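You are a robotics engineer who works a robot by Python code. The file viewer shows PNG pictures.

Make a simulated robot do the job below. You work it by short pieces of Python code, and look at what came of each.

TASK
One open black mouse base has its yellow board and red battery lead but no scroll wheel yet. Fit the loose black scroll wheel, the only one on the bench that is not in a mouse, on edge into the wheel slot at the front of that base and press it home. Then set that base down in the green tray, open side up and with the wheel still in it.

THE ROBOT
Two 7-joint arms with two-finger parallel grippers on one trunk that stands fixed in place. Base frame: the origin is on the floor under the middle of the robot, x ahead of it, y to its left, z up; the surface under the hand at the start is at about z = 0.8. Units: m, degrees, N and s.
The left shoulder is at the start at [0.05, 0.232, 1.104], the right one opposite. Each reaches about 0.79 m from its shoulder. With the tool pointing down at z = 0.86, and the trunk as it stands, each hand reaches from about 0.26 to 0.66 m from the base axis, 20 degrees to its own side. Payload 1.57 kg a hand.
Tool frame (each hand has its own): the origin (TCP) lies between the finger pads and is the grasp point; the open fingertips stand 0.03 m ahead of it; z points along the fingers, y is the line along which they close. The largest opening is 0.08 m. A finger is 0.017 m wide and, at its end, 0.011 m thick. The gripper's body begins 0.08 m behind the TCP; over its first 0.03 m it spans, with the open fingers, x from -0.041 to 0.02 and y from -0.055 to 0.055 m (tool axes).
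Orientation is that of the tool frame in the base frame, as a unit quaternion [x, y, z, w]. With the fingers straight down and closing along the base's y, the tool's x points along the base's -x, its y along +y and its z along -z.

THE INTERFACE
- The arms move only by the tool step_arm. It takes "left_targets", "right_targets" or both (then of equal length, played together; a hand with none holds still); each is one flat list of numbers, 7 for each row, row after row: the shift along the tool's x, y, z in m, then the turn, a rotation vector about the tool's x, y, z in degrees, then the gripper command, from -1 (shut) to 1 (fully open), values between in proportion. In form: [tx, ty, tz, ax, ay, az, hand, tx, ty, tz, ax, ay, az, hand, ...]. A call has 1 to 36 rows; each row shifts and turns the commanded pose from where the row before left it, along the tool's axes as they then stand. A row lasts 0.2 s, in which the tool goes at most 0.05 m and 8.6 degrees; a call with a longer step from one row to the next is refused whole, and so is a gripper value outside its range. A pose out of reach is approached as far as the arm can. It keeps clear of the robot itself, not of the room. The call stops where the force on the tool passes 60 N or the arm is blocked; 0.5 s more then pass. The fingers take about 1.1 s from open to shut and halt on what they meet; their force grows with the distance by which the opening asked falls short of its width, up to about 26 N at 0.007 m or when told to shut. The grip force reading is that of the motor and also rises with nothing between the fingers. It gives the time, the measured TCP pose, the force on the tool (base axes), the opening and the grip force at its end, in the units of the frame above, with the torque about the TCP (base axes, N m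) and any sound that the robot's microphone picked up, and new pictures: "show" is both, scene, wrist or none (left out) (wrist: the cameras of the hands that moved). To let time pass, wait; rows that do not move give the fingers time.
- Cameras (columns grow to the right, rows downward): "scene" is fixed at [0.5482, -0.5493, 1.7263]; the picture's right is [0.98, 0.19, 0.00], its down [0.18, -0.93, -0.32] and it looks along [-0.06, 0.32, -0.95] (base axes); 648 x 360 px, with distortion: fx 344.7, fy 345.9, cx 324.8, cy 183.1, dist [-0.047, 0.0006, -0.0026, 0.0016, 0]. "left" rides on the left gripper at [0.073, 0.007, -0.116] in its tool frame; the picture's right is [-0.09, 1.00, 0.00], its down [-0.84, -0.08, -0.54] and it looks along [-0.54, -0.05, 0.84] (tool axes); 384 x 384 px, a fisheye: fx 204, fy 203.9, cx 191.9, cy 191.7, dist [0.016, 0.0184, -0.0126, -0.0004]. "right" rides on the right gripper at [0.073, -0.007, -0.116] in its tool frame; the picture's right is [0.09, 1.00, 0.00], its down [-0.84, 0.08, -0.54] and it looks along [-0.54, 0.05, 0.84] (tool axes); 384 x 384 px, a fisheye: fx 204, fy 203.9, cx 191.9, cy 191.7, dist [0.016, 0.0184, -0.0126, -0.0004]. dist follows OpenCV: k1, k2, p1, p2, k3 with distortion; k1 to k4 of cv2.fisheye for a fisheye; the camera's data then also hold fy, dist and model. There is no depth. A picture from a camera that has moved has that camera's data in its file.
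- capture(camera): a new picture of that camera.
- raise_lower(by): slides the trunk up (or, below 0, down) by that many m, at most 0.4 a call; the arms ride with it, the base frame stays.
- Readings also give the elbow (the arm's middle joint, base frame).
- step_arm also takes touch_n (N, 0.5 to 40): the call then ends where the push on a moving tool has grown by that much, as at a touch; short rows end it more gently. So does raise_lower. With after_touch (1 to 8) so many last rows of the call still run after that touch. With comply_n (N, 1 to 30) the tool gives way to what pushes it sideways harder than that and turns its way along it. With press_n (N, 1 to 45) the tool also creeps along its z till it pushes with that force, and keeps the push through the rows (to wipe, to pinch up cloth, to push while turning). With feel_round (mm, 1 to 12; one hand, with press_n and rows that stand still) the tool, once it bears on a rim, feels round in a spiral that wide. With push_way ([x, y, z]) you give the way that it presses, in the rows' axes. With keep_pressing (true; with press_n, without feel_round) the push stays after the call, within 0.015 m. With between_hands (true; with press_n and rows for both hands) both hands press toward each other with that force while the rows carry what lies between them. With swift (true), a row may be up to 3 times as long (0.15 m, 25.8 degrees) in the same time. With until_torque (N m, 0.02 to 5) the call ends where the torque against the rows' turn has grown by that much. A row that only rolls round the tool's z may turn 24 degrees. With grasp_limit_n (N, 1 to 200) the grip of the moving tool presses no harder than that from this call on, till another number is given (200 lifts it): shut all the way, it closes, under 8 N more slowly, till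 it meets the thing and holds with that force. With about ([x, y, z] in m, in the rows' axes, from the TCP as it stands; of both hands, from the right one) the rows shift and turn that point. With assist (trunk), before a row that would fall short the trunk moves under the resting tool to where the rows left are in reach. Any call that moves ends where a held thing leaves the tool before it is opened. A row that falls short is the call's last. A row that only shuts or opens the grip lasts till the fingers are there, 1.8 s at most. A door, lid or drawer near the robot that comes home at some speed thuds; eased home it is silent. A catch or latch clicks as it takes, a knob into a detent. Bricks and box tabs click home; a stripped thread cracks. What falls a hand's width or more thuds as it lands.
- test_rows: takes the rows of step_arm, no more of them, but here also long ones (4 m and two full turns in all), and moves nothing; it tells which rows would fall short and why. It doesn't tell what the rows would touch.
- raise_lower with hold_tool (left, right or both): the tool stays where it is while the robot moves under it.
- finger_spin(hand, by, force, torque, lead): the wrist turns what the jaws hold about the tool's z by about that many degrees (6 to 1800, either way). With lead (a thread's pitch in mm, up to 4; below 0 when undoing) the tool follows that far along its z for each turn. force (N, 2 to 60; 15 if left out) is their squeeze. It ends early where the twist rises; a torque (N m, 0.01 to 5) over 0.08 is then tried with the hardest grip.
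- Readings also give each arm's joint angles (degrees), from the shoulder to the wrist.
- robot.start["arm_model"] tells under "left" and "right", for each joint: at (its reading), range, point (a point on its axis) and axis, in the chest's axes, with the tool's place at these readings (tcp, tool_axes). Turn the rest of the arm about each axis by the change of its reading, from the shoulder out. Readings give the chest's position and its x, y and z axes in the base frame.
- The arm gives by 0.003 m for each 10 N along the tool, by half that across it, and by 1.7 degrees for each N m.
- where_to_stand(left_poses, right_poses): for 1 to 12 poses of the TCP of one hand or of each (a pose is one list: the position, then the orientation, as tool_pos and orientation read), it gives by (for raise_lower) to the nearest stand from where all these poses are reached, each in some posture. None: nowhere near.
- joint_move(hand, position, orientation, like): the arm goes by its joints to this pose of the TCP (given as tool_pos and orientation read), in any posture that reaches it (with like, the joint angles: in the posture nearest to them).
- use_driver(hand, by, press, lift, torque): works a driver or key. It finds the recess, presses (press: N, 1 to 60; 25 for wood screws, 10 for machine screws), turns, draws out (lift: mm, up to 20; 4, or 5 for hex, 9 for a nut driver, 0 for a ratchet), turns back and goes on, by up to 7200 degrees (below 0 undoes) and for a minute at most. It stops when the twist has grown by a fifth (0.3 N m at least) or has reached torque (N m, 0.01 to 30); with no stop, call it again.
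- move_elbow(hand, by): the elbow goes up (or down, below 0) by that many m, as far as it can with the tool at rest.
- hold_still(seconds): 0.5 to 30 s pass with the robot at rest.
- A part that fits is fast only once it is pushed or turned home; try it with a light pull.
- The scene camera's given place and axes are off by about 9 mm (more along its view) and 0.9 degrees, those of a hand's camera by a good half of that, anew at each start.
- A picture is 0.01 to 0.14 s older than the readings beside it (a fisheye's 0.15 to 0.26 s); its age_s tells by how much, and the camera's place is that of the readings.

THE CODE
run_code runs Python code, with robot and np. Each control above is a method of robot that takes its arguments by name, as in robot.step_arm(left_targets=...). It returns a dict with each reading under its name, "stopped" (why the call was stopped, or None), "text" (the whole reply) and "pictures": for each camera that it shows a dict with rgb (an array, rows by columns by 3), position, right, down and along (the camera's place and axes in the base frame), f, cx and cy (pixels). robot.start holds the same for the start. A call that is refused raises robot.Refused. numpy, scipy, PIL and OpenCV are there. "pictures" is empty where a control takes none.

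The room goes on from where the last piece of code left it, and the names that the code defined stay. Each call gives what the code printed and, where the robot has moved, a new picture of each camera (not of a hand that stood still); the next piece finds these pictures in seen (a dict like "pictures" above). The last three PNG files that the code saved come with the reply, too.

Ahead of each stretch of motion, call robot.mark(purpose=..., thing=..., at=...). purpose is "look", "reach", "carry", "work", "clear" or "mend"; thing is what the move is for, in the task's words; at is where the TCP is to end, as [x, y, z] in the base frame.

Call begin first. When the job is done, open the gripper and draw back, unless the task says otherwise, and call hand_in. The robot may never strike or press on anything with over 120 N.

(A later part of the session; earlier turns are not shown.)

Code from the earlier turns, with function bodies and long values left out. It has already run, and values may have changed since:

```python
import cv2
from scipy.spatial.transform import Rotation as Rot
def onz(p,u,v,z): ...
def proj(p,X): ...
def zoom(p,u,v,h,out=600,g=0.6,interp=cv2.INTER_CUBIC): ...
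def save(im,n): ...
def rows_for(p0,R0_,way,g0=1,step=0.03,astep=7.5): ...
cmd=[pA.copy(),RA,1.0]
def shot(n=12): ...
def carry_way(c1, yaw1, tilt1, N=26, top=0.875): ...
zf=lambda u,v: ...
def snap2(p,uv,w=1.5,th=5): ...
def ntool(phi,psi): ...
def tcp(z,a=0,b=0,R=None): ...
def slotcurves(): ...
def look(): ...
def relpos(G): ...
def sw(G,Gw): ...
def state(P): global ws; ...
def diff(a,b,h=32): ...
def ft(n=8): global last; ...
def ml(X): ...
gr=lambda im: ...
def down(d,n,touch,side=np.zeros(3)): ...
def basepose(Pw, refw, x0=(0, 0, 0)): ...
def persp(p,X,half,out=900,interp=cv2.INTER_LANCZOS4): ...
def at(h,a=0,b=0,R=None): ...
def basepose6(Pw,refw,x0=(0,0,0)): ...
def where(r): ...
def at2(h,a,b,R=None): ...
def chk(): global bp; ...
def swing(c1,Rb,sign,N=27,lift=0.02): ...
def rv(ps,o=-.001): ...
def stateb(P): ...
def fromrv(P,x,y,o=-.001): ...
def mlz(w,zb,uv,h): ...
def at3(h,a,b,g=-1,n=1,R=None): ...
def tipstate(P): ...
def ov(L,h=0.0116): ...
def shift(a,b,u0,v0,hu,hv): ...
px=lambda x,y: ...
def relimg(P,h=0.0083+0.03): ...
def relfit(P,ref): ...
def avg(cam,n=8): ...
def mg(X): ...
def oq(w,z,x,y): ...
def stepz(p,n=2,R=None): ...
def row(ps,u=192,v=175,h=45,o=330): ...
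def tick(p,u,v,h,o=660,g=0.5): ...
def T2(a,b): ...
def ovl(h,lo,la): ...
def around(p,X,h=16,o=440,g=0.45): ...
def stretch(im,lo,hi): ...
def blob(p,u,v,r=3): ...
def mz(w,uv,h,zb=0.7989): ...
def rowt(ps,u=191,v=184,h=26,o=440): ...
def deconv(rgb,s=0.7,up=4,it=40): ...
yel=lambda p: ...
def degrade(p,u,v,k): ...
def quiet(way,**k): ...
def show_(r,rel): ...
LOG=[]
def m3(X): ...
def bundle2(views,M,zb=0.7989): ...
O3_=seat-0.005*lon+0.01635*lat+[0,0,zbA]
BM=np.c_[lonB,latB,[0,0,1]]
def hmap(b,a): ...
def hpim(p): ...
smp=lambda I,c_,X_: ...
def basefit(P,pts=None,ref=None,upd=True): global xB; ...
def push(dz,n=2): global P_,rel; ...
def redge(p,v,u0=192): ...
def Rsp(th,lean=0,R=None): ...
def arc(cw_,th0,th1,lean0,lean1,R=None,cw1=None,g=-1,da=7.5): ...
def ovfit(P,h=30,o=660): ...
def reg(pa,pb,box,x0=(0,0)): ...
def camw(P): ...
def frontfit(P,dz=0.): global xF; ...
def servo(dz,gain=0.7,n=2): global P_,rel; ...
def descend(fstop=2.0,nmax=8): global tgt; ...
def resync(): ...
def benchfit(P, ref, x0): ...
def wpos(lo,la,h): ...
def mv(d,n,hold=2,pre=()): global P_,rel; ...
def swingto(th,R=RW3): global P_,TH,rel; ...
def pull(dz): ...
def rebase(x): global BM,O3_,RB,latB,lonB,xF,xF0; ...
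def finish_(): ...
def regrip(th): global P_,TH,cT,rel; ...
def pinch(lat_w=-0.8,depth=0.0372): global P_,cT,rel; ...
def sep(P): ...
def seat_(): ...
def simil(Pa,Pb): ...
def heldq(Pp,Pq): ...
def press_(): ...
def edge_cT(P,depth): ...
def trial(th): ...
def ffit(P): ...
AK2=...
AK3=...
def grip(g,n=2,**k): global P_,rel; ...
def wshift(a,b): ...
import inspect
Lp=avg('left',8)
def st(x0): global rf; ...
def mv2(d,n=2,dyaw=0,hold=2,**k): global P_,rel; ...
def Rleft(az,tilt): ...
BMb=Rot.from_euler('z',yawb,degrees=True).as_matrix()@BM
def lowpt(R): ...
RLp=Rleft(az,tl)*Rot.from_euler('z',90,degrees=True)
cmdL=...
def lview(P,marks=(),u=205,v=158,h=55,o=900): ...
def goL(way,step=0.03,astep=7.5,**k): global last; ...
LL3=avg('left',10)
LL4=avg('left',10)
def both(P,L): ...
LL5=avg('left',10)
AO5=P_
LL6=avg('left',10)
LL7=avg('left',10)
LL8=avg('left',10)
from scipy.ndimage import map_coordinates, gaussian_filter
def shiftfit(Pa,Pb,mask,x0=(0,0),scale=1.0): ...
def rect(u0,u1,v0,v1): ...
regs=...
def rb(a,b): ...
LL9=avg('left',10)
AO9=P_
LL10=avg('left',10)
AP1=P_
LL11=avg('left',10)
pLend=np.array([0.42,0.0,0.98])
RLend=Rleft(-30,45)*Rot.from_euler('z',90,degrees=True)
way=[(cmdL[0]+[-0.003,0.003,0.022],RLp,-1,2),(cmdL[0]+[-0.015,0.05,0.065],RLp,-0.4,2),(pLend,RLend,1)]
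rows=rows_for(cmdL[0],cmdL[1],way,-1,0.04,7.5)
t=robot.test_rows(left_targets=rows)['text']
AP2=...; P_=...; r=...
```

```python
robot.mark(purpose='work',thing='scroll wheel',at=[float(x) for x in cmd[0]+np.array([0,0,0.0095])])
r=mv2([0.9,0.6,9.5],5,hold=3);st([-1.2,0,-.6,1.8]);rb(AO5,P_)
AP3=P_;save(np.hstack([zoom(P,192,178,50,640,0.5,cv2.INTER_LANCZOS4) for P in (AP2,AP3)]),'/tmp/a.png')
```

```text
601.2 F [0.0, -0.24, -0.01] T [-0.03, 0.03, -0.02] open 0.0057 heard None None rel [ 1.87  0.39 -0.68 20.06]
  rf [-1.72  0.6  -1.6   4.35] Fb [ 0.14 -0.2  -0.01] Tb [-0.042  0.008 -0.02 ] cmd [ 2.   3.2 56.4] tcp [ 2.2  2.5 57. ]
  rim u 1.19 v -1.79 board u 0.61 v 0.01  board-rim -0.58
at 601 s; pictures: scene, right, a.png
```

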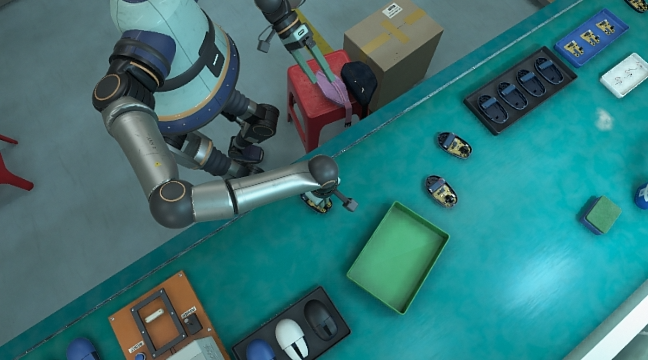

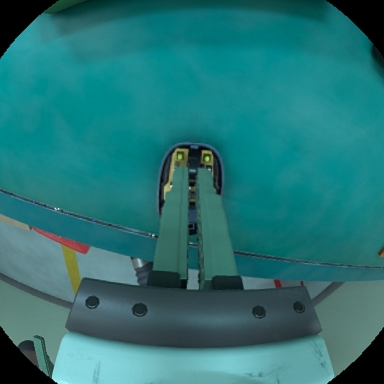

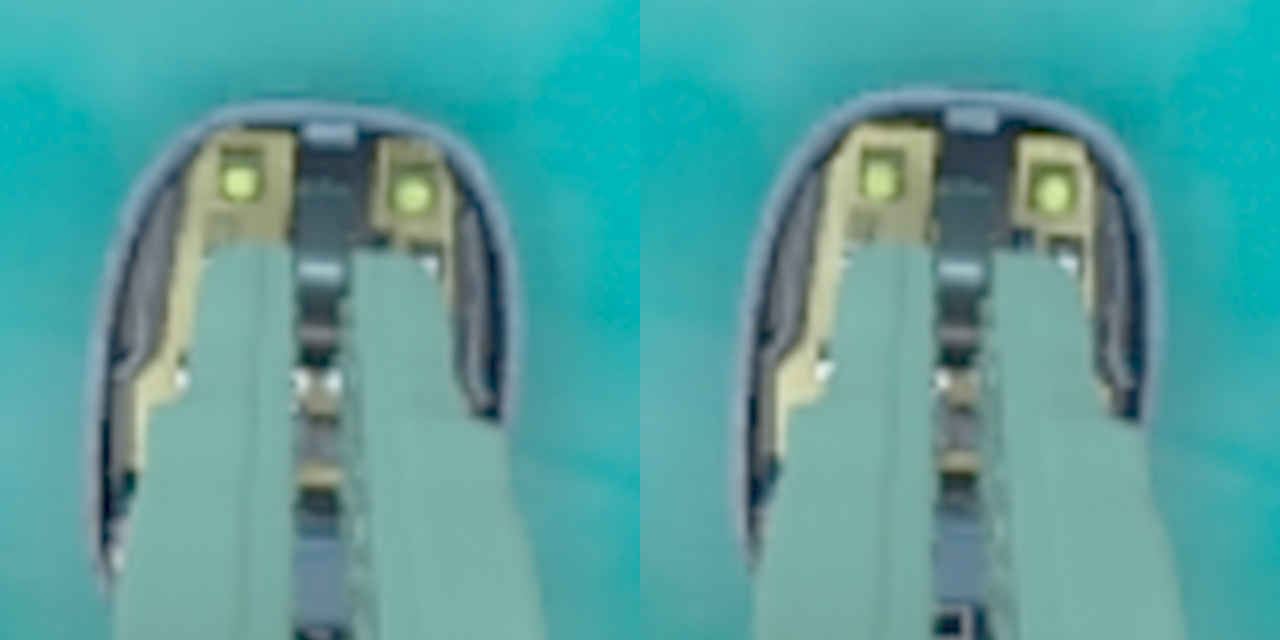

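```python
print({k:np.round(shiftfit(AP2,AP3,m),2).tolist() for k,m in regs.items()})
robot.mark(purpose='work',thing='scroll wheel',at=[float(x) for x in cmd[0]+np.array([0,0,-0.005])])
r=mv2([-1.1,-0.4,-8.0],5,hold=3);st([-1.2,0,-.6,1.8]);rb(AO5,P_)
AP4=P_;save(np.hstack([zoom(P,192,178,50,640,0.5,cv2.INTER_LANCZOS4) for P in (AO5,AP4)]),'/tmp/a.png')
```

```text
{'rimL': [1.18, -2.8], 'rimR': [0.07, -2.87], 'rimF': [-0.11, -2.37], 'swL': [0.02, 0.06], 'swR': [0.13, 0.07]}
602.9 F [-0.82, -1.04, 8.99] T [0.03, -0.01, 0.01] open 0.0057 heard None None rel [ 0.69  0.22 -0.88 17.06]
  rf [-1.38  0.35 -1.23  1.79] Fb [-0.08 -1.32  8.99] Tb [0.03  0.009 0.01 ] cmd [ 0.9  2.8 48.4] tcp [ 2.4  2.4 53. ]
  rim u 0.72 v -0.12 board u 0.50 v -0.09  board-rim -0.22
at 603 s; pictures: scene, right, a.png
```

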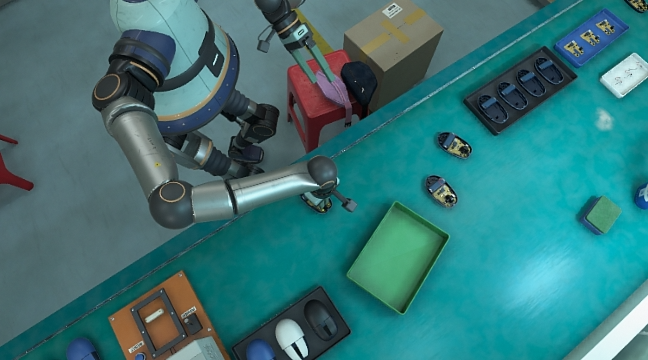

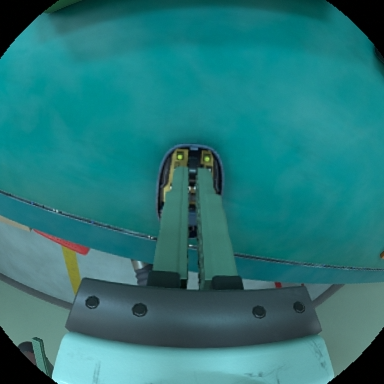

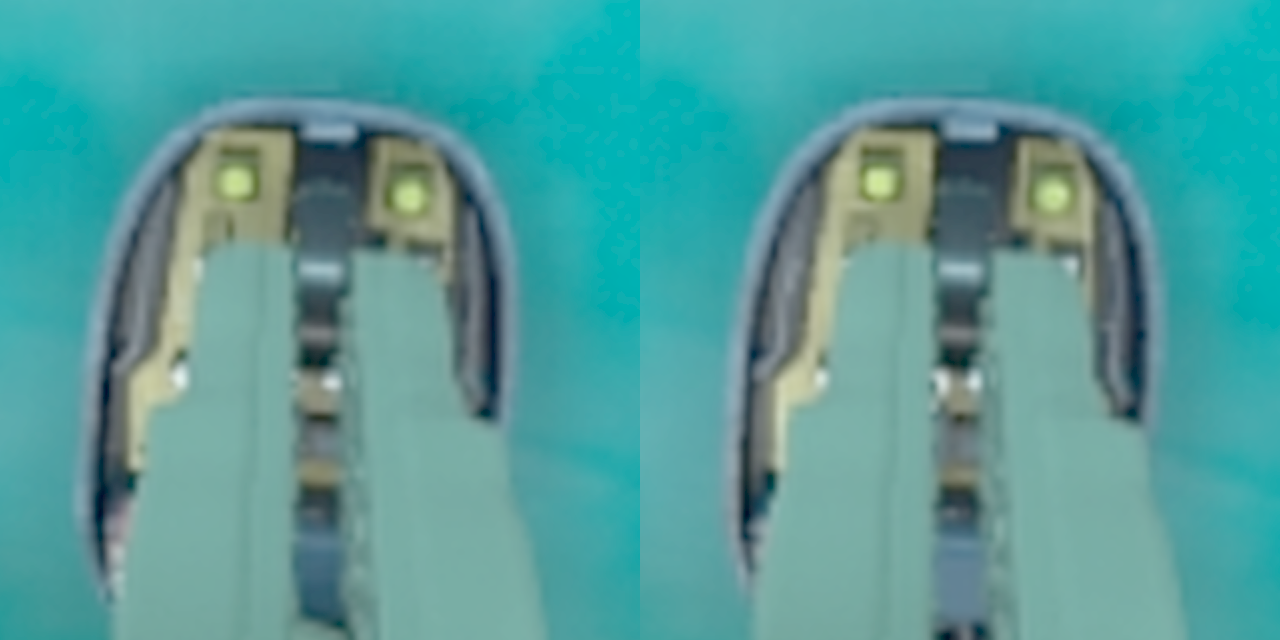

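```python
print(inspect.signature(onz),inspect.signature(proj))
from scipy import ndimage as ndi
def buttons(P):
    a=P['rgb'].astype(float);s=np.clip(a[...,1]-a[...,2],0,None)*np.clip(a[...,1]-a[...,0],0,30)/30*(a[...,0]>a[...,2])
    s=ndi.gaussian_filter(s,1.2);s[:80]=0;s[290:]=0;s[:,:110]=0;s[:,275:]=0
    out=[];s2=s.copy()
    for k in range(2):
        v,u=np.unravel_index(s2.argmax(),s2.shape);pk=s2[v,u]
        y_=np.clip(a[...,1]-a[...,2]*0.5,0,None)
        uu,vv=float(u),float(v)
        for it in range(5):
            V_,U_=np.mgrid[v-6:v+7,u-6:u+7];w_=y_[V_,U_];w_=np.clip(w_-0.72*w_.max(),0,None)*(np.hypot(U_-uu,V_-vv)<4.2)
            uu,vv=(w_*U_).sum()/w_.sum(),(w_*V_).sum()/w_.sum()
        out.append((uu,vv,pk));s2[v-7:v+8,u-7:u+8]=0
    return out
def boff(P):
    b=buttons(P);z=0.7989+0.0104
    X=[np.array(onz(P,q[0],q[1],z)).ravel() for q in b]
    la=X[0]-X[1];d=np.linalg.norm(la);la/=d
    if la@BM[:,1]<0: la=-la
    if not 0.020<d<0.025: return None
    lo=np.cross(la,[0,0,1]);m=(X[0]+X[1])/2;a=P['rgb'].astype(float);sc=22.3/(d*1000)
    def edge(o,dirn,r0,r1):
        ts=np.arange(r0,r1,0.1);q=np.array([np.array(proj(P,o+dirn*t/1000)).ravel()[:2] for t in ts])
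        R_=map_coordinates(a[...,0],[q[:,1],q[:,0]],order=1);bg=np.median(R_[-15:])
        idx=np.nonzero(R_>bg+18)[0]
        if not len(idx) or idx[-1]>=len(ts)-2: return np.nan
        j=idx[-1];pk=R_[max(0,j-20):j+1].max();th=(pk+bg)/2;j=np.nonzero(R_>th)[0][-1]
        return (ts[j]+0.1*(R_[j]-th)/(R_[j]-R_[j+1]))*sc
    o1=np.nanmean([(edge(m+lo*l/1000,-la,15,32)-edge(m+lo*l/1000,la,15,32))/2 for l in(-4,-2,0,2,4)])
    f=np.nanmean([edge(m+la*l/1000,lo,5,17) for l in(-6,-3,0,3,6)])
    return np.array([o1,f,d*1000,(np.array(P['position'])-m)@la*1000,(np.array(P['position'])-m)@lo*1000])
import warnings;warnings.simplefilter('ignore')
names=['G','H','I1','I2','J','J2','K1','K2','K3','K4','K5','N1','N2','N3','N4','N5','O1','O2','O3','P1','P2','P3','P4']+['Q%d'%i for i in range(1,12)]+['U1','U2','U3','U4','V1','V2','V3','V4','V5','X1','X2','X3','X4','X5','X6','Y1','Y2']+['Z%d'%i for i in range(1,10)]+['AA1','AA2','AB1','AC1','AD1','AE1','AF1','AG1','AH1','AI1','AJ1','AK1','AK2','AK3','AL1','AL2','AL3','AL4','AM1','AM2']+['AN%d'%i for i in range(8)]+['AO%d'%i for i in range(10)]+['AP1','AP2','AP3','AP4']
for n in ['A','B','C','D','F']+names:
    try:
        o=boff(globals()[n]);print(n,None if o is None else np.round(o,2))
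    except Exception as e: print(n,'err',repr(e)[:40])
```

```text
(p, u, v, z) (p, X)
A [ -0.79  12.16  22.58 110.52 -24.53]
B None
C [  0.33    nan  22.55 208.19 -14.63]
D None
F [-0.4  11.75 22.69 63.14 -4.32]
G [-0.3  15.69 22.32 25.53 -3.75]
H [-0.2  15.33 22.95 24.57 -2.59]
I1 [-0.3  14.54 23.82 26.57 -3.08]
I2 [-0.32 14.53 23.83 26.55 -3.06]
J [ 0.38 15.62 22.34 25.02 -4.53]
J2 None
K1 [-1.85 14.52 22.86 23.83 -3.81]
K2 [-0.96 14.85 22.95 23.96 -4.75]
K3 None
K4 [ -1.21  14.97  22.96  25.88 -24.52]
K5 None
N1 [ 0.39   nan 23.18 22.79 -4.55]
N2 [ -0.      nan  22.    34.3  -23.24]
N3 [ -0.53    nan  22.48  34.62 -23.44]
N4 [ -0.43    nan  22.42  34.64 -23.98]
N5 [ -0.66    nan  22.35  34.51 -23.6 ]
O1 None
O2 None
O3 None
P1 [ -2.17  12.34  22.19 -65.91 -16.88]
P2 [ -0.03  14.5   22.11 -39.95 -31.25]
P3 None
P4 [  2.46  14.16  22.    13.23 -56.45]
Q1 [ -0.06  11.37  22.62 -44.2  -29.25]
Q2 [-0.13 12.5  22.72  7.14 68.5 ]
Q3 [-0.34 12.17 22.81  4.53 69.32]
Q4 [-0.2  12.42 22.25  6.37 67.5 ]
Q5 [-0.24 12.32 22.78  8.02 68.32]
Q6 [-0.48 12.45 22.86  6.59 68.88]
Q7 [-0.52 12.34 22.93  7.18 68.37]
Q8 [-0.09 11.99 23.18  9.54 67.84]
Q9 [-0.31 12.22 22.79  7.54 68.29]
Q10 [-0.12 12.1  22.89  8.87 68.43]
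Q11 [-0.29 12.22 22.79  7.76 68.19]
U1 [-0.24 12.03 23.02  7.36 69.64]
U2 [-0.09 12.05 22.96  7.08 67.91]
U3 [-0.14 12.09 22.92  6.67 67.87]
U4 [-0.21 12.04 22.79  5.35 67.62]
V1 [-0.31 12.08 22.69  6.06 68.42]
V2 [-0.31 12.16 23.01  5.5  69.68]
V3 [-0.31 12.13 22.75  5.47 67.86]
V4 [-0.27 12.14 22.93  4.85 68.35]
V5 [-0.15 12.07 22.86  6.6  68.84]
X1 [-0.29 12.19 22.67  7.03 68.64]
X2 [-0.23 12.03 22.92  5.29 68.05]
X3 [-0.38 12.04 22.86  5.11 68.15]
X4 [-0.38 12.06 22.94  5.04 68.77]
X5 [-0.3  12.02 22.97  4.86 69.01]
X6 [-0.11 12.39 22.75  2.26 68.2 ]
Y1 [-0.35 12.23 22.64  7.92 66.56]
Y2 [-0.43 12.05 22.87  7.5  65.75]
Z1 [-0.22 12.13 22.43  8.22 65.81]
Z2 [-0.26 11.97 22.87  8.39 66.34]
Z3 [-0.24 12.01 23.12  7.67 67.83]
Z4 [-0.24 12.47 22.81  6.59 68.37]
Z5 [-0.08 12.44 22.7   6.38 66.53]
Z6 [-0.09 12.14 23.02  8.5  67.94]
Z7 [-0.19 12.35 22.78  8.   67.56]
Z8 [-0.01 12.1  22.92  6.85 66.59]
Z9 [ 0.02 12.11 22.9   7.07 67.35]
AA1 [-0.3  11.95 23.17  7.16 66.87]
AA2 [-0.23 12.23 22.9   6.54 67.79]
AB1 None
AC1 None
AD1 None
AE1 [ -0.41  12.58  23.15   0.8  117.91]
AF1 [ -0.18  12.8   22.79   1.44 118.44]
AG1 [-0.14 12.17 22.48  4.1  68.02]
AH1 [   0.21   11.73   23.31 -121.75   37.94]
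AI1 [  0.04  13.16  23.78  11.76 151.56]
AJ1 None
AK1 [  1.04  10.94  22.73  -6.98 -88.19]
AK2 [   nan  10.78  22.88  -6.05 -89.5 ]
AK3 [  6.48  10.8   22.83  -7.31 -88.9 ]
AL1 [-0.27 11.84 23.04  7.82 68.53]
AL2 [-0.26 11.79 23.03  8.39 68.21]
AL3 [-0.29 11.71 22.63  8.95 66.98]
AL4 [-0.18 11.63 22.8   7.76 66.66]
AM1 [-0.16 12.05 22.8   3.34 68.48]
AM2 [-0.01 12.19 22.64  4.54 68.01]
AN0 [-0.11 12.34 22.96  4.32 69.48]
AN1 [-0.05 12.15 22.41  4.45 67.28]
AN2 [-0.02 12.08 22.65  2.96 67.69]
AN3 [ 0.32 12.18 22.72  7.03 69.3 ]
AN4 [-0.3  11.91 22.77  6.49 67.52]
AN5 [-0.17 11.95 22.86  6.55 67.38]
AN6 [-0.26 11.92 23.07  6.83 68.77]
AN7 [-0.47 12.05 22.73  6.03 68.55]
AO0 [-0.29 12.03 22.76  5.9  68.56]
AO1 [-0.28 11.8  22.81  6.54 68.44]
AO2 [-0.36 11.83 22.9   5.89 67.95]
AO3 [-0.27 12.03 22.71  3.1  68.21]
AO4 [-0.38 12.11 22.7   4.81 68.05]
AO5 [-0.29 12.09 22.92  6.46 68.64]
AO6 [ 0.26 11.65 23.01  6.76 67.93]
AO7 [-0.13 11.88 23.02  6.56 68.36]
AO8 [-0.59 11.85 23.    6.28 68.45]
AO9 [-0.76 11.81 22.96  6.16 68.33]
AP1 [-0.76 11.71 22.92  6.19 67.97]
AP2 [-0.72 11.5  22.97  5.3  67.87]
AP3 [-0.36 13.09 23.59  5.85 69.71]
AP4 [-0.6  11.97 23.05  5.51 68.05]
at 603 s; pictures: none, as the robot has not moved
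```

```python
r=mv2([0,0.0,-3.2],3,hold=3);st([-1.2,0,-.6,1.8]);rb(AO5,P_);print(np.round(boff(P_),2))
AP5=P_;save(np.hstack([zoom(P,192,178,50,640,0.5,cv2.INTER_LANCZOS4) for P in (AO5,AP5)]),'/tmp/a.png')
```

```text
604.2 F [-1.94, -1.93, 15.14] T [-0.04, 0.05, 0.02] open 0.0057 heard None None rel [ 0.67  0.19 -0.99 16.96]
  rf [-1.39  0.35 -1.29  1.69] Fb [-0.5  -2.69 15.14] Tb [-0.061  0.018  0.02 ] cmd [ 0.9  2.8 45.2] tcp [ 2.5  2.6 52.9]
  rim u 0.75 v -0.08 board u 0.46 v -0.10  board-rim -0.29
[-0.56 11.92 23.07  5.32 67.76]
at 604 s; pictures: scene, a.png
```

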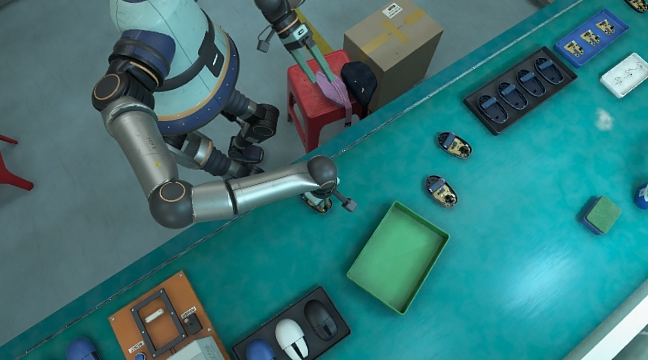

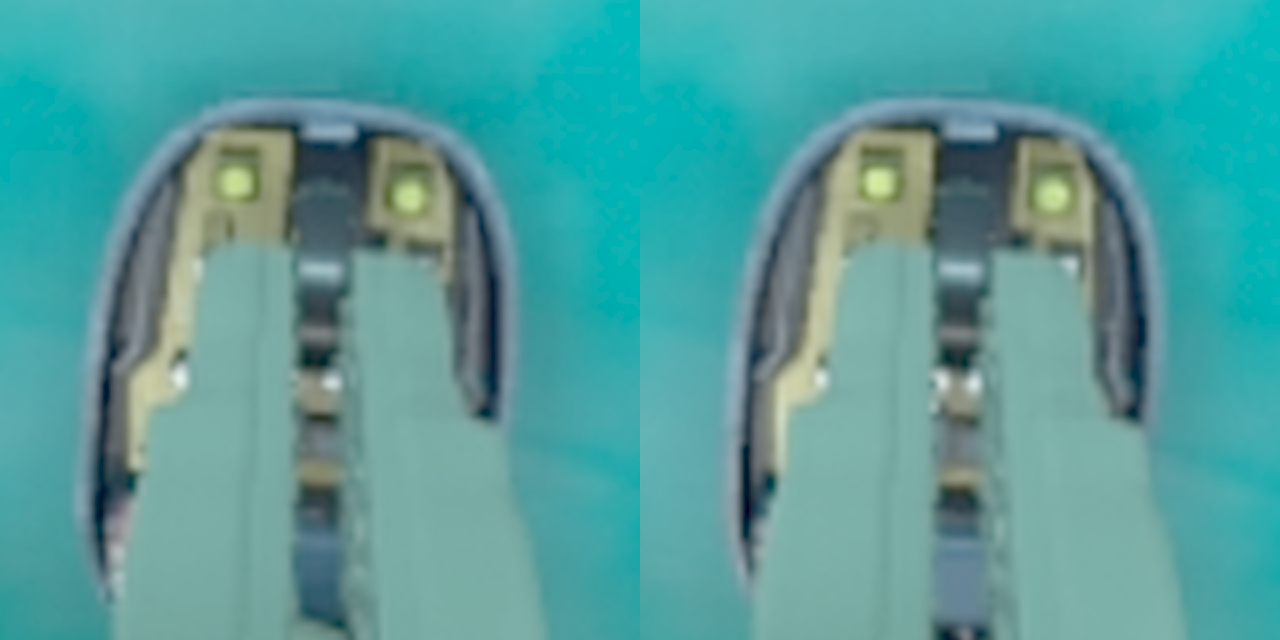

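```python
robot.mark(purpose='work',thing='scroll wheel',at=[float(x) for x in cmd[0]+np.array([0,0,0.0105])])
r=mv2([1.0,0.4,10.5],5,hold=3);st([-1.2,0,-.6,1.8]);rb(AO5,P_);print(np.round(boff(P_),2))
AP6=P_;save(np.hstack([zoom(P,192,178,50,640,0.5,cv2.INTER_LANCZOS4) for P in (AP5,AP6)]),'/tmp/a.png')
```

```text
605.9 F [-0.25, -0.09, -0.22] T [-0.03, -0.01, -0.01] open 0.0057 heard None None rel [ 1.7   0.36 -1.11 19.23]
  rf [-1.2   0.32 -1.04  3.86] Fb [-0.15 -0.22 -0.22] Tb [-0.019 -0.025 -0.01 ] cmd [ 1.9  3.2 55.7] tcp [ 4.6  1.9 54.8]
  rim u 0.38 v -0.94 board u 0.59 v -0.07  board-rim 0.21
[-0.88 12.67 23.4   5.92 69.61]
at 606 s; pictures: scene, a.png
```

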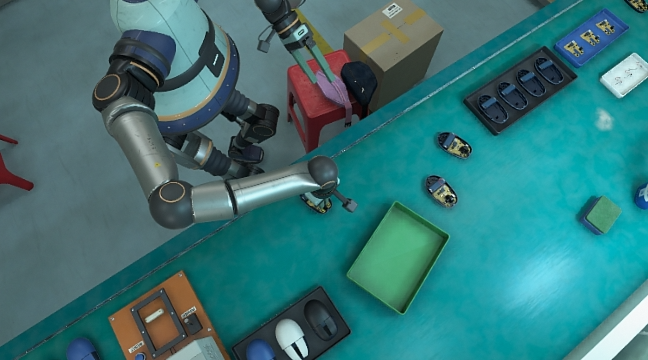

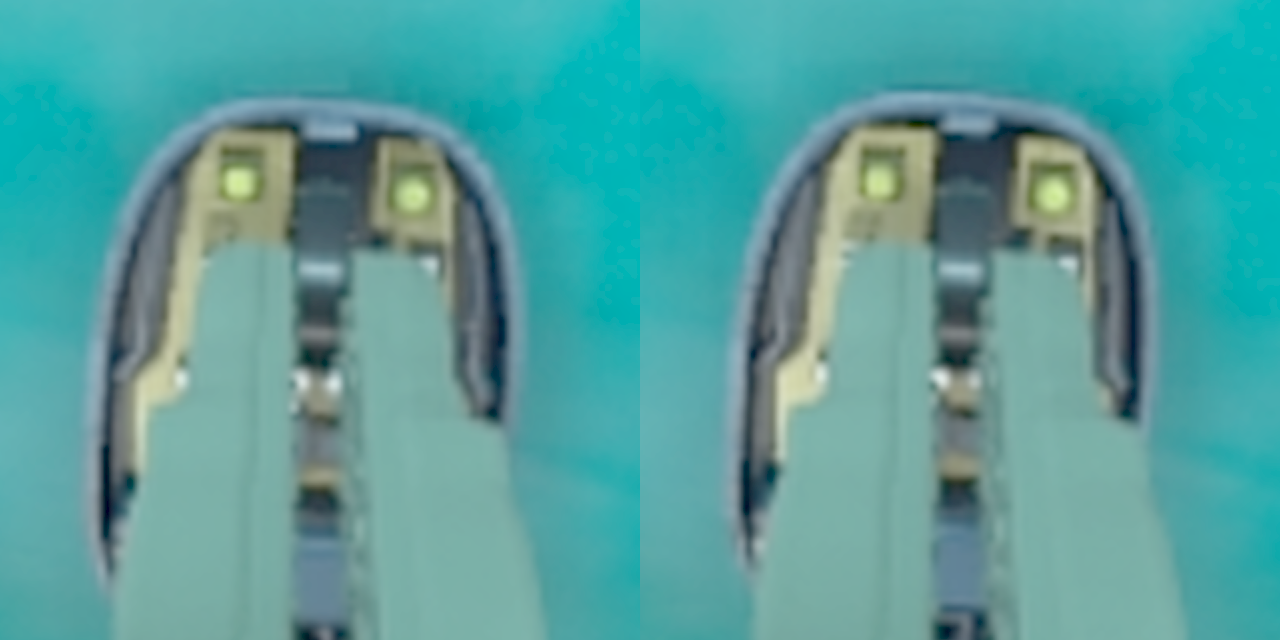

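```python
ims=[zoom(P,183,148,14,260,0.5,cv2.INTER_LANCZOS4) for P in (LL3,LL4,LL5,LL6,LL7,LL8,LL9,LL10,LL11,LL11)]
save(np.vstack([np.hstack(ims[:5]),np.hstack(ims[5:])]),'/tmp/a.png')
save(np.hstack([zoom(AK2,196,135,62,660,0.5,cv2.INTER_LANCZOS4),zoom(AK3,196,118,42,660,0.5,cv2.INTER_LANCZOS4)]),'/tmp/b.png')
save(np.hstack([zoom(Lp,80,140,34,660,0.5,cv2.INTER_LANCZOS4),zoom(Lp,20,75,22,660,1.2,cv2.INTER_LANCZOS4)]),'/tmp/c.png')
```

```text
at 606 s; pictures: a.png, b.png, c.png
```

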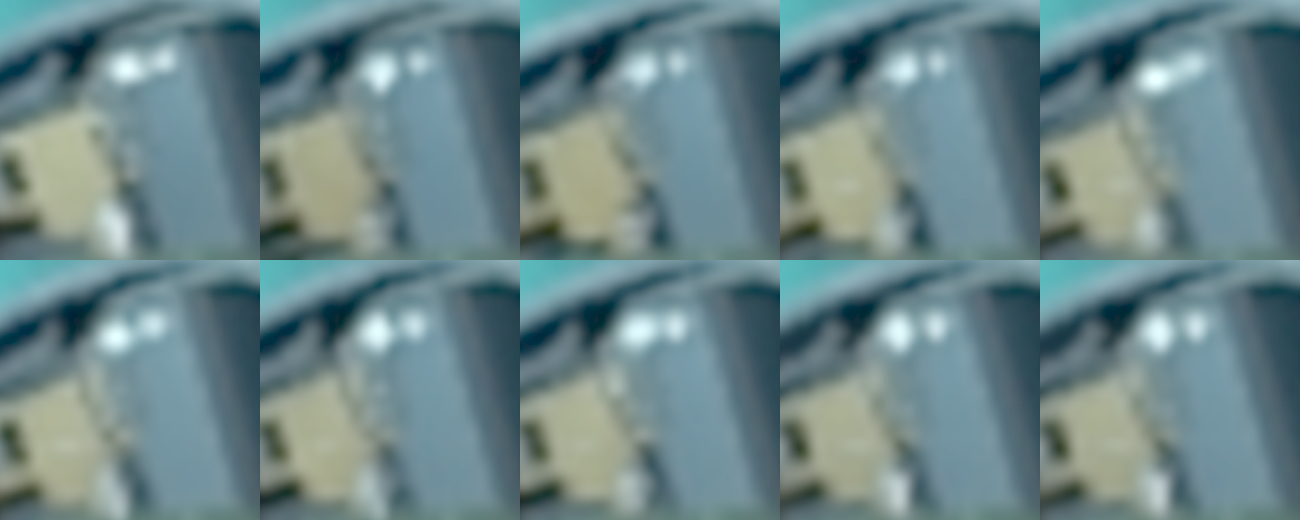

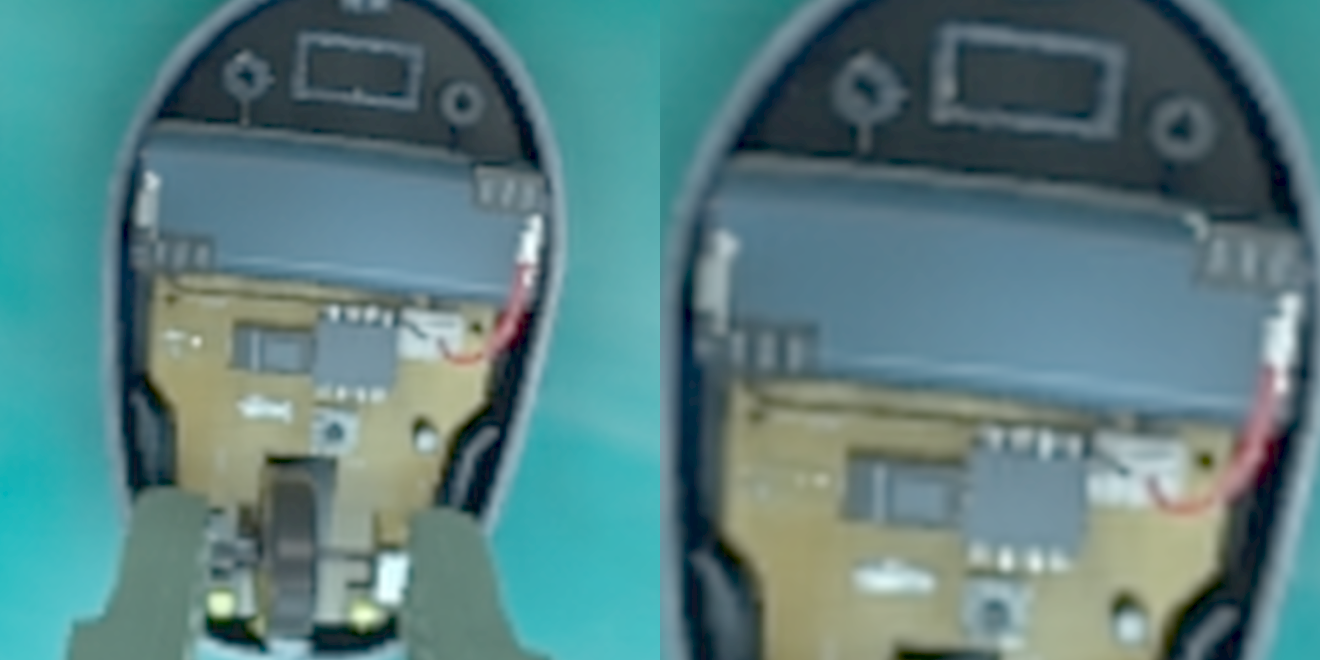

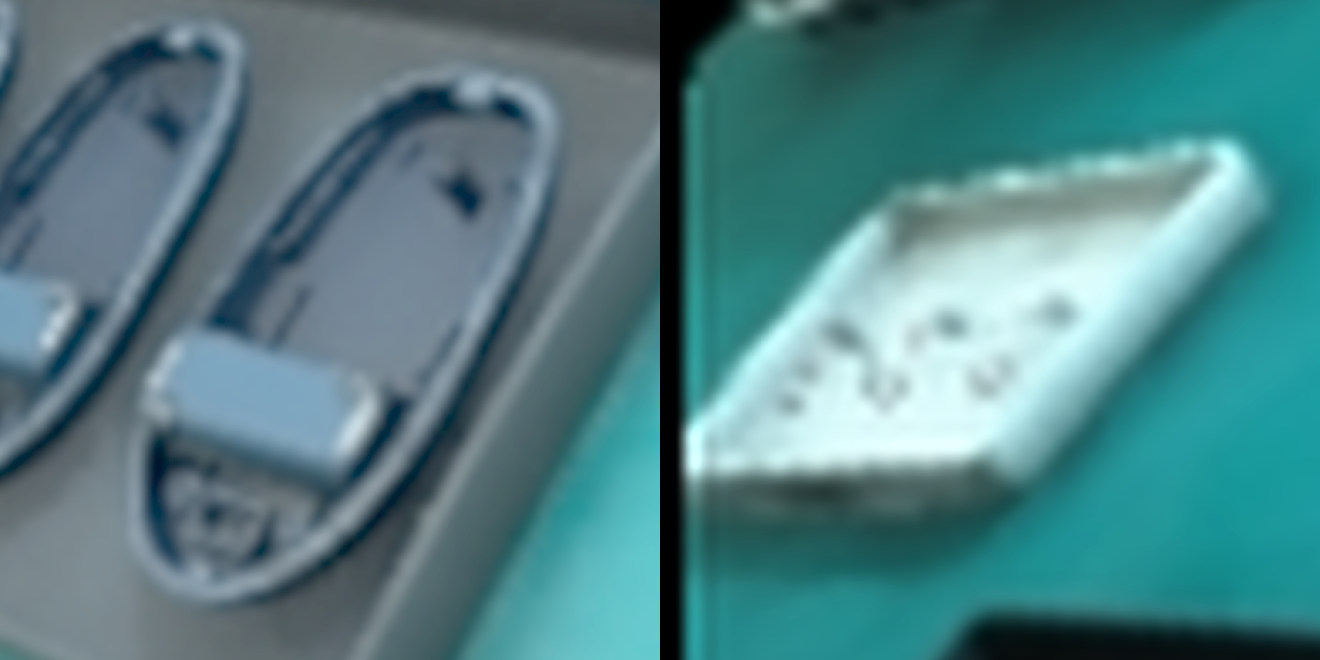

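```python
robot.mark(purpose='mend',thing='yellow board',at=[float(x) for x in cmd[0]+BM@np.array([-0.0045,0,0.0088])])
r=mv([-4.2,0,8.8],3,hold=3,pre=[([-0.8,0,3],2)]);st([-1.2,0,-.6,6]);print(np.round(boff(P_),2) if boff(P_) is not None else None)
AP7=P_;save(np.hstack([zoom(P,192,178,50,640,0.5,cv2.INTER_LANCZOS4) for P in (AP6,AP7)]),'/tmp/a.png')
```

```text
607.6 F [0.01, 0.05, 0.13] T [-0.02, 0.01, 0.03] open 0.0057 heard None None rel [-1.71  0.53 -0.5  27.72  0.47  0.93  1.87]
  rf [-1.55  0.42 -1.65  4.99] Fb [-0.02  0.05  0.13] Tb [-0.022 -0.003  0.03 ] cmd [-2.3  3.2 64.5] tcp [-1.3  2.1 65.1]
[-0.91  7.51 24.75  6.89 73.08]
at 608 s; pictures: scene, right, a.png
```

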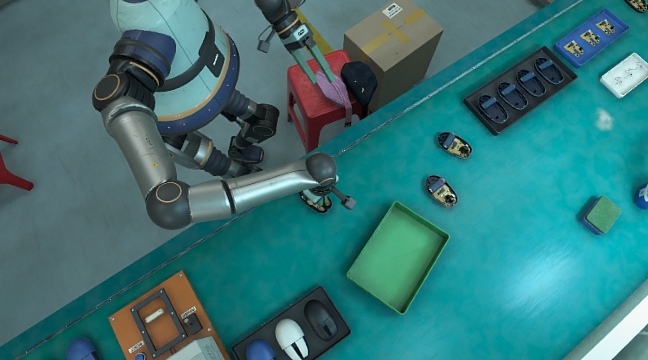

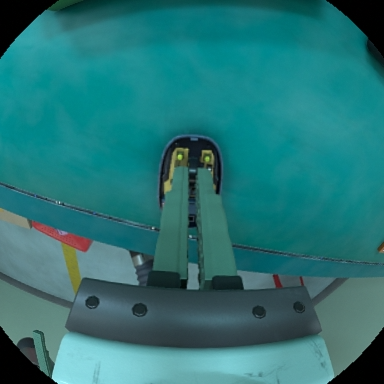

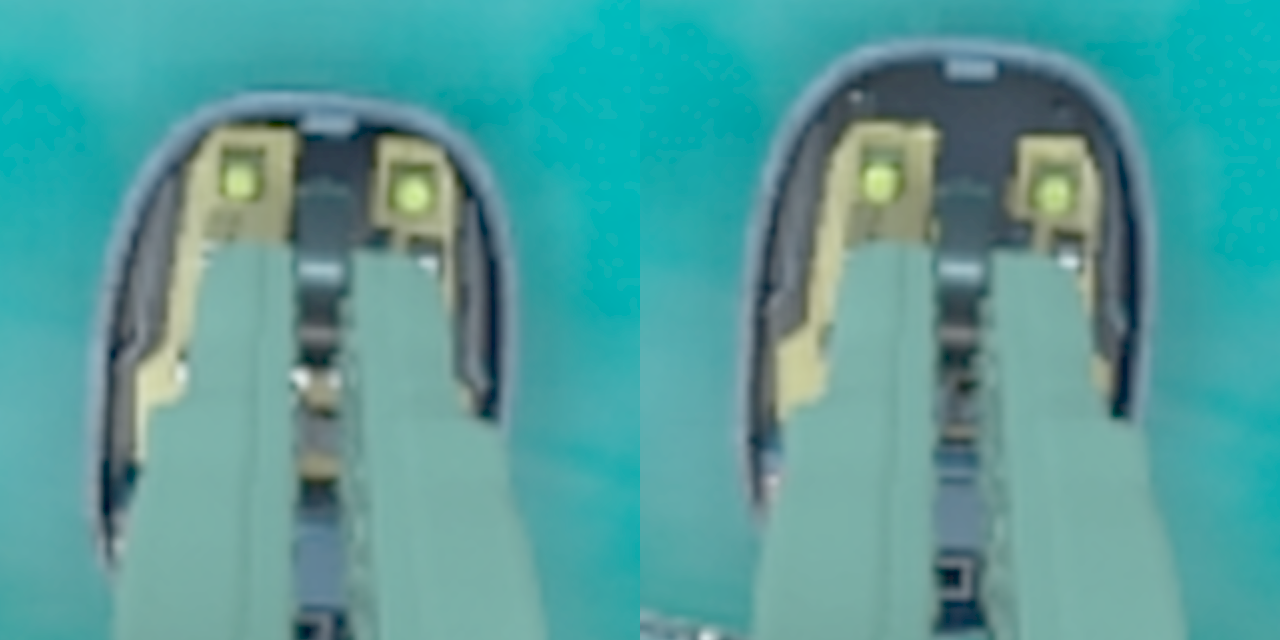

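```python
robot.mark(purpose='mend',thing='yellow board',at=[float(x) for x in cmd[0]+BM@np.array([0.0042,0,-0.012])])
r=mv([4.0,0,-9.8],2,hold=2,pre=[([3.2,0,-6],3)]);st([-1.2,0,-.6,3]);rb(AO5,P_);print(np.round(boff(P_),2) if boff(P_) is not None else None)
AP8=P_;save(np.hstack([zoom(P,192,178,50,640,0.5,cv2.INTER_LANCZOS4) for P in (AP6,AP8)]),'/tmp/a.png')
```

```text
609.1 F [-0.43, -0.23, 4.82] T [0.02, 0.06, -0.01] open 0.0057 heard None None rel [ 1.79  0.43 -0.75 19.82  1.3   1.36  2.21]
  rf [-2.    0.28 -1.39  4.56] Fb [-0.22 -0.43  4.82] Tb [-0.018  0.061 -0.01 ] cmd [ 1.7  3.2 54.7] tcp [ 2.7  2.3 56.1]
  rim u 0.64 v -2.38 board u 0.64 v 0.03  board-rim 0.00
[-0.94 13.66 23.58  6.15 70.17]
at 609 s; pictures: scene, right, a.png
```

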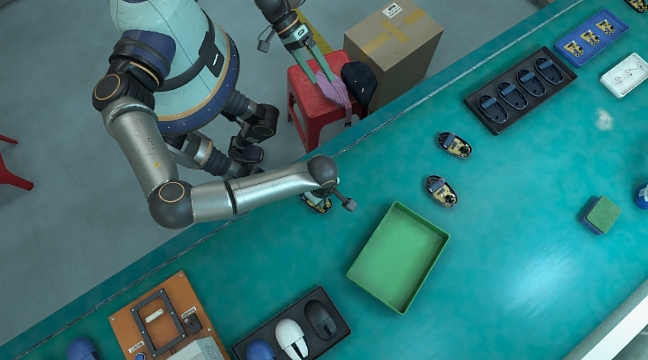

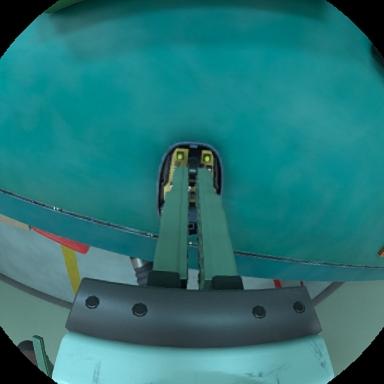

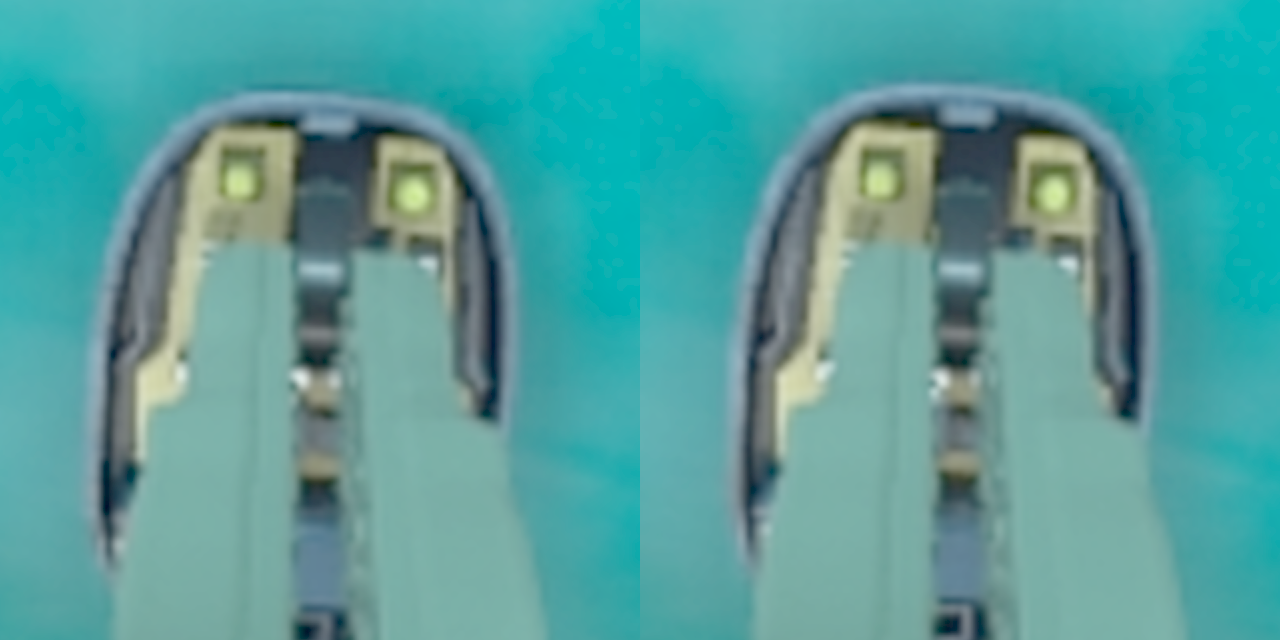

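```python
r=mv([1.2,0,0.0],2,hold=2,pre=[([0.8,0,1.2],2)]);st([-1.2,0,-.6,3]);rb(AO5,P_);print(np.round(boff(P_),2) if boff(P_) is not None else None)
AP9=P_;save(np.hstack([zoom(P,192,178,50,640,0.5,cv2.INTER_LANCZOS4) for P in (AP6,AP9)]),'/tmp/a.png')
```

```text
610.5 F [-1.8, 0.25, 4.07] T [-0.05, 0.1, 0.02] open 0.0057 heard None None rel [ 1.76  0.45 -0.79 19.5   2.18  2.07  2.26]
  rf [-1.93  0.33 -1.33  4.67] Fb [-1.62 -0.82  4.07] Tb [-0.098  0.054  0.02 ] cmd [ 2.9  3.2 54.7] tcp [ 3.5  3.  55.9]
  rim u 0.44 v -2.34 board u 0.69 v 0.04  board-rim 0.25
[-0.86 13.65 23.47  6.87 69.91]
at 611 s; pictures: scene, a.png
```

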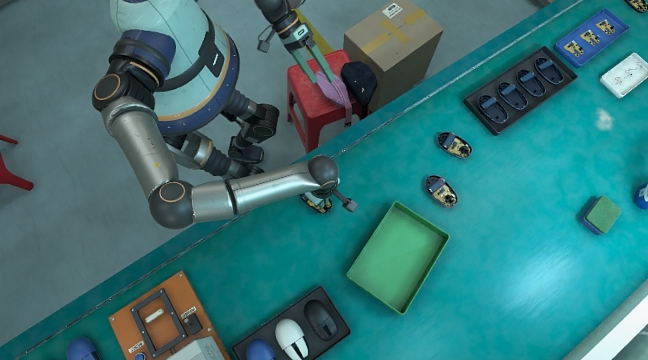

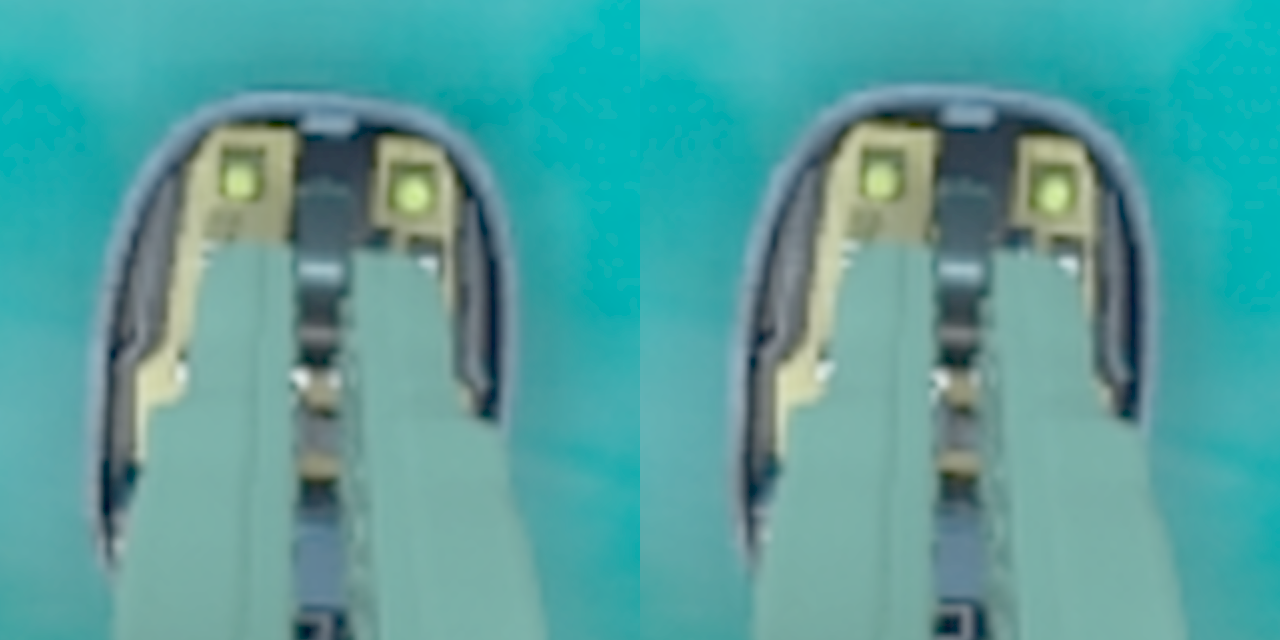

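```python
def lonerr():
    d=shiftfit(AO5,P_,regs['rimF'],(0,-1.5));d2=[shiftfit(AO5,P_,regs[k],(0.5,-1.5)) for k in('rimL','rimR')]
    z=(LOG[-1][0]['right_tool_pos'][2]-O3_[2])*1000-53.0
    print('  lift %.2f lon err %.2f'%(z,(d[1]+0.42*z)/1.15))
r=mv2([0.0,0,2.6],2,hold=2);st([-1.2,0,-.6,3]);rb(AO5,P_);lonerr()
AQ1=P_
```

```text
611.5 F [0.13, -0.5, 0.31] T [0.01, -0.01, 0.03] open 0.0057 heard None None rel [ 2.46  0.57 -0.99 21.27]
  rf [-2.01  0.31 -1.37  4.65] Fb [ 0.39 -0.34  0.31] Tb [ 0.014 -0.003  0.03 ] cmd [ 2.9  3.2 57.3] tcp [ 3.8  1.3 57.1]
  rim u 0.61 v -2.40 board u 0.72 v -0.06  board-rim 0.10
  lift 4.10 lon err -0.59
at 612 s; pictures: scene
```

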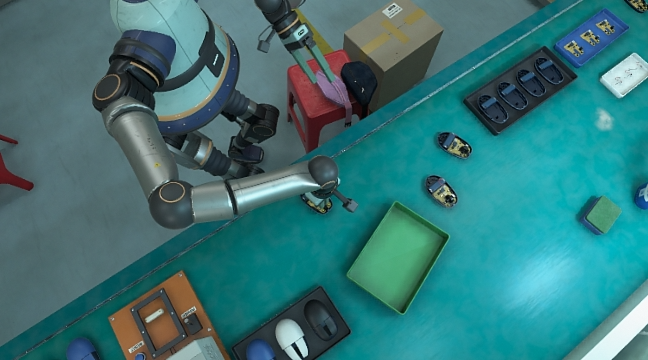

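```python
r=mv([1.8,0,-3.0],2,hold=2,pre=[([1.4,0,0],2)]);st([-1.2,0,-.6,3]);rb(AO5,P_);lonerr()
AQ2=P_;save(np.hstack([zoom(P,192,178,50,640,0.5,cv2.INTER_LANCZOS4) for P in (AP6,AQ2)]),'/tmp/a.png')
```

```text
612.8 F [0.39, -0.21, 0.09] T [-0.01, 0.01, -0.02] open 0.0057 heard None None rel [ 1.38  0.33 -0.7  18.53  6.    2.08  2.1 ]
  rf [-1.59  0.63 -1.44  2.43] Fb [0.44 0.05 0.09] Tb [-0.014  0.003 -0.02 ] cmd [ 4.7  3.2 54.3] tcp [ 6.4  2.6 53.7]
  rim u 1.19 v -0.74 board u 0.63 v -0.07  board-rim -0.56
  lift 0.70 lon err -0.39
at 613 s; pictures: scene, right, a.png
```

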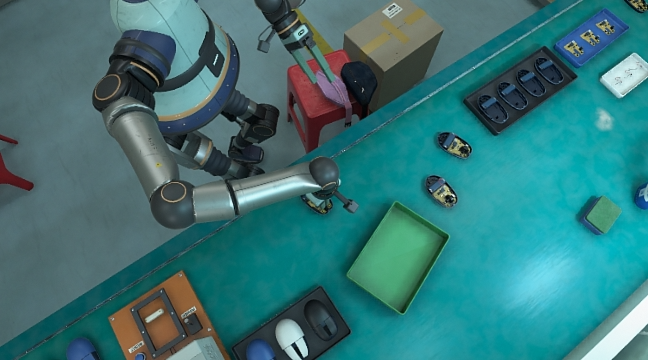

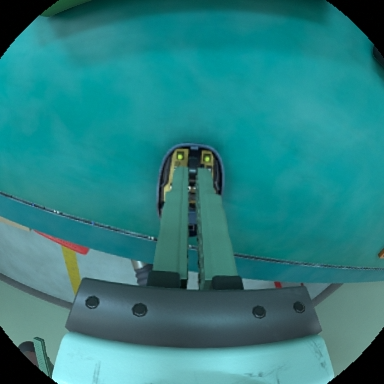

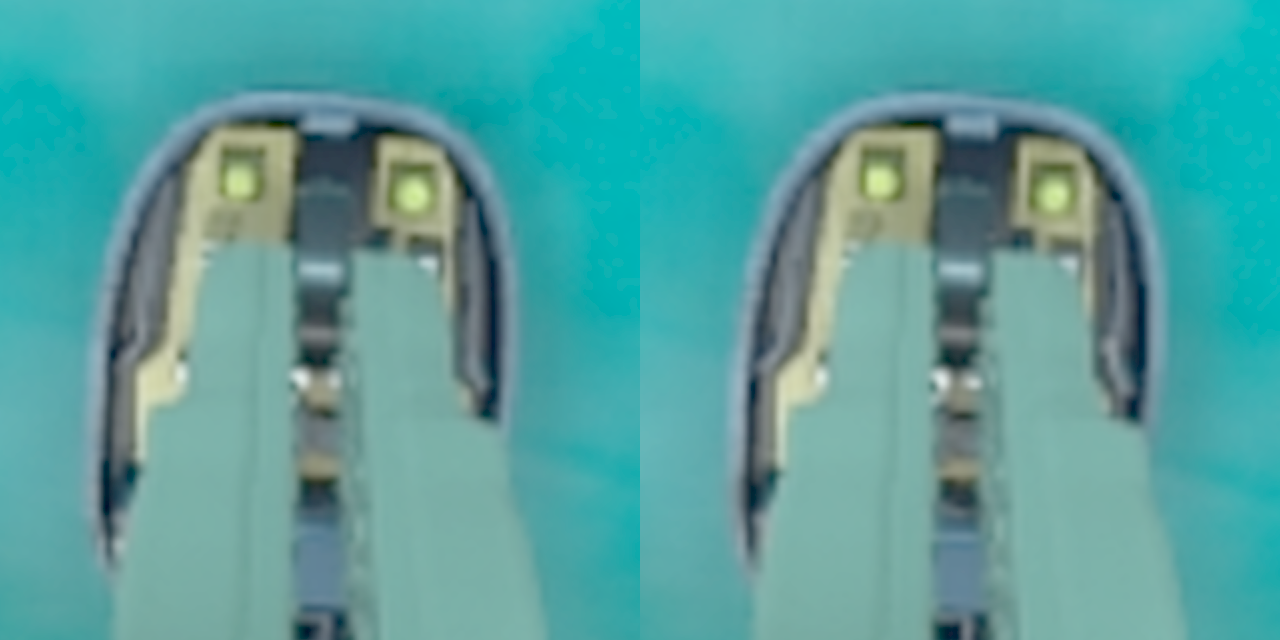

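```python
robot.mark(purpose='work',thing='scroll wheel',at=[float(x) for x in cmd[0]+np.array([0,0,-0.002])])
r=mv2([0.1,-0.7,-5.5],4,hold=3);st([-1.2,0,-.6,1.8]);rb(AO5,P_);lonerr();print(np.round(boff(P_),2))
AQ3=P_;save(np.hstack([zoom(P,192,178,50,640,0.5,cv2.INTER_LANCZOS4) for P in (AO5,AQ3)]),'/tmp/a.png')
```

```text
614.3 F [-0.22, -0.34, 7.45] T [0.04, -0.07, 0.02] open 0.0057 heard None None rel [ 1.28  0.22 -0.57 18.24]
  rf [-1.13  0.5  -1.3   1.91] Fb [ 0.01 -0.4   7.45] Tb [ 0.073 -0.035  0.02 ] cmd [ 4.8  2.5 48.8] tcp [ 7.   2.5 53.1]
  rim u 0.76 v 0.36 board u 0.59 v -0.14  board-rim -0.17
  lift 0.10 lon err 0.35
[-0.32 11.61 23.08  5.99 68.16]
at 614 s; pictures: scene, a.png
```

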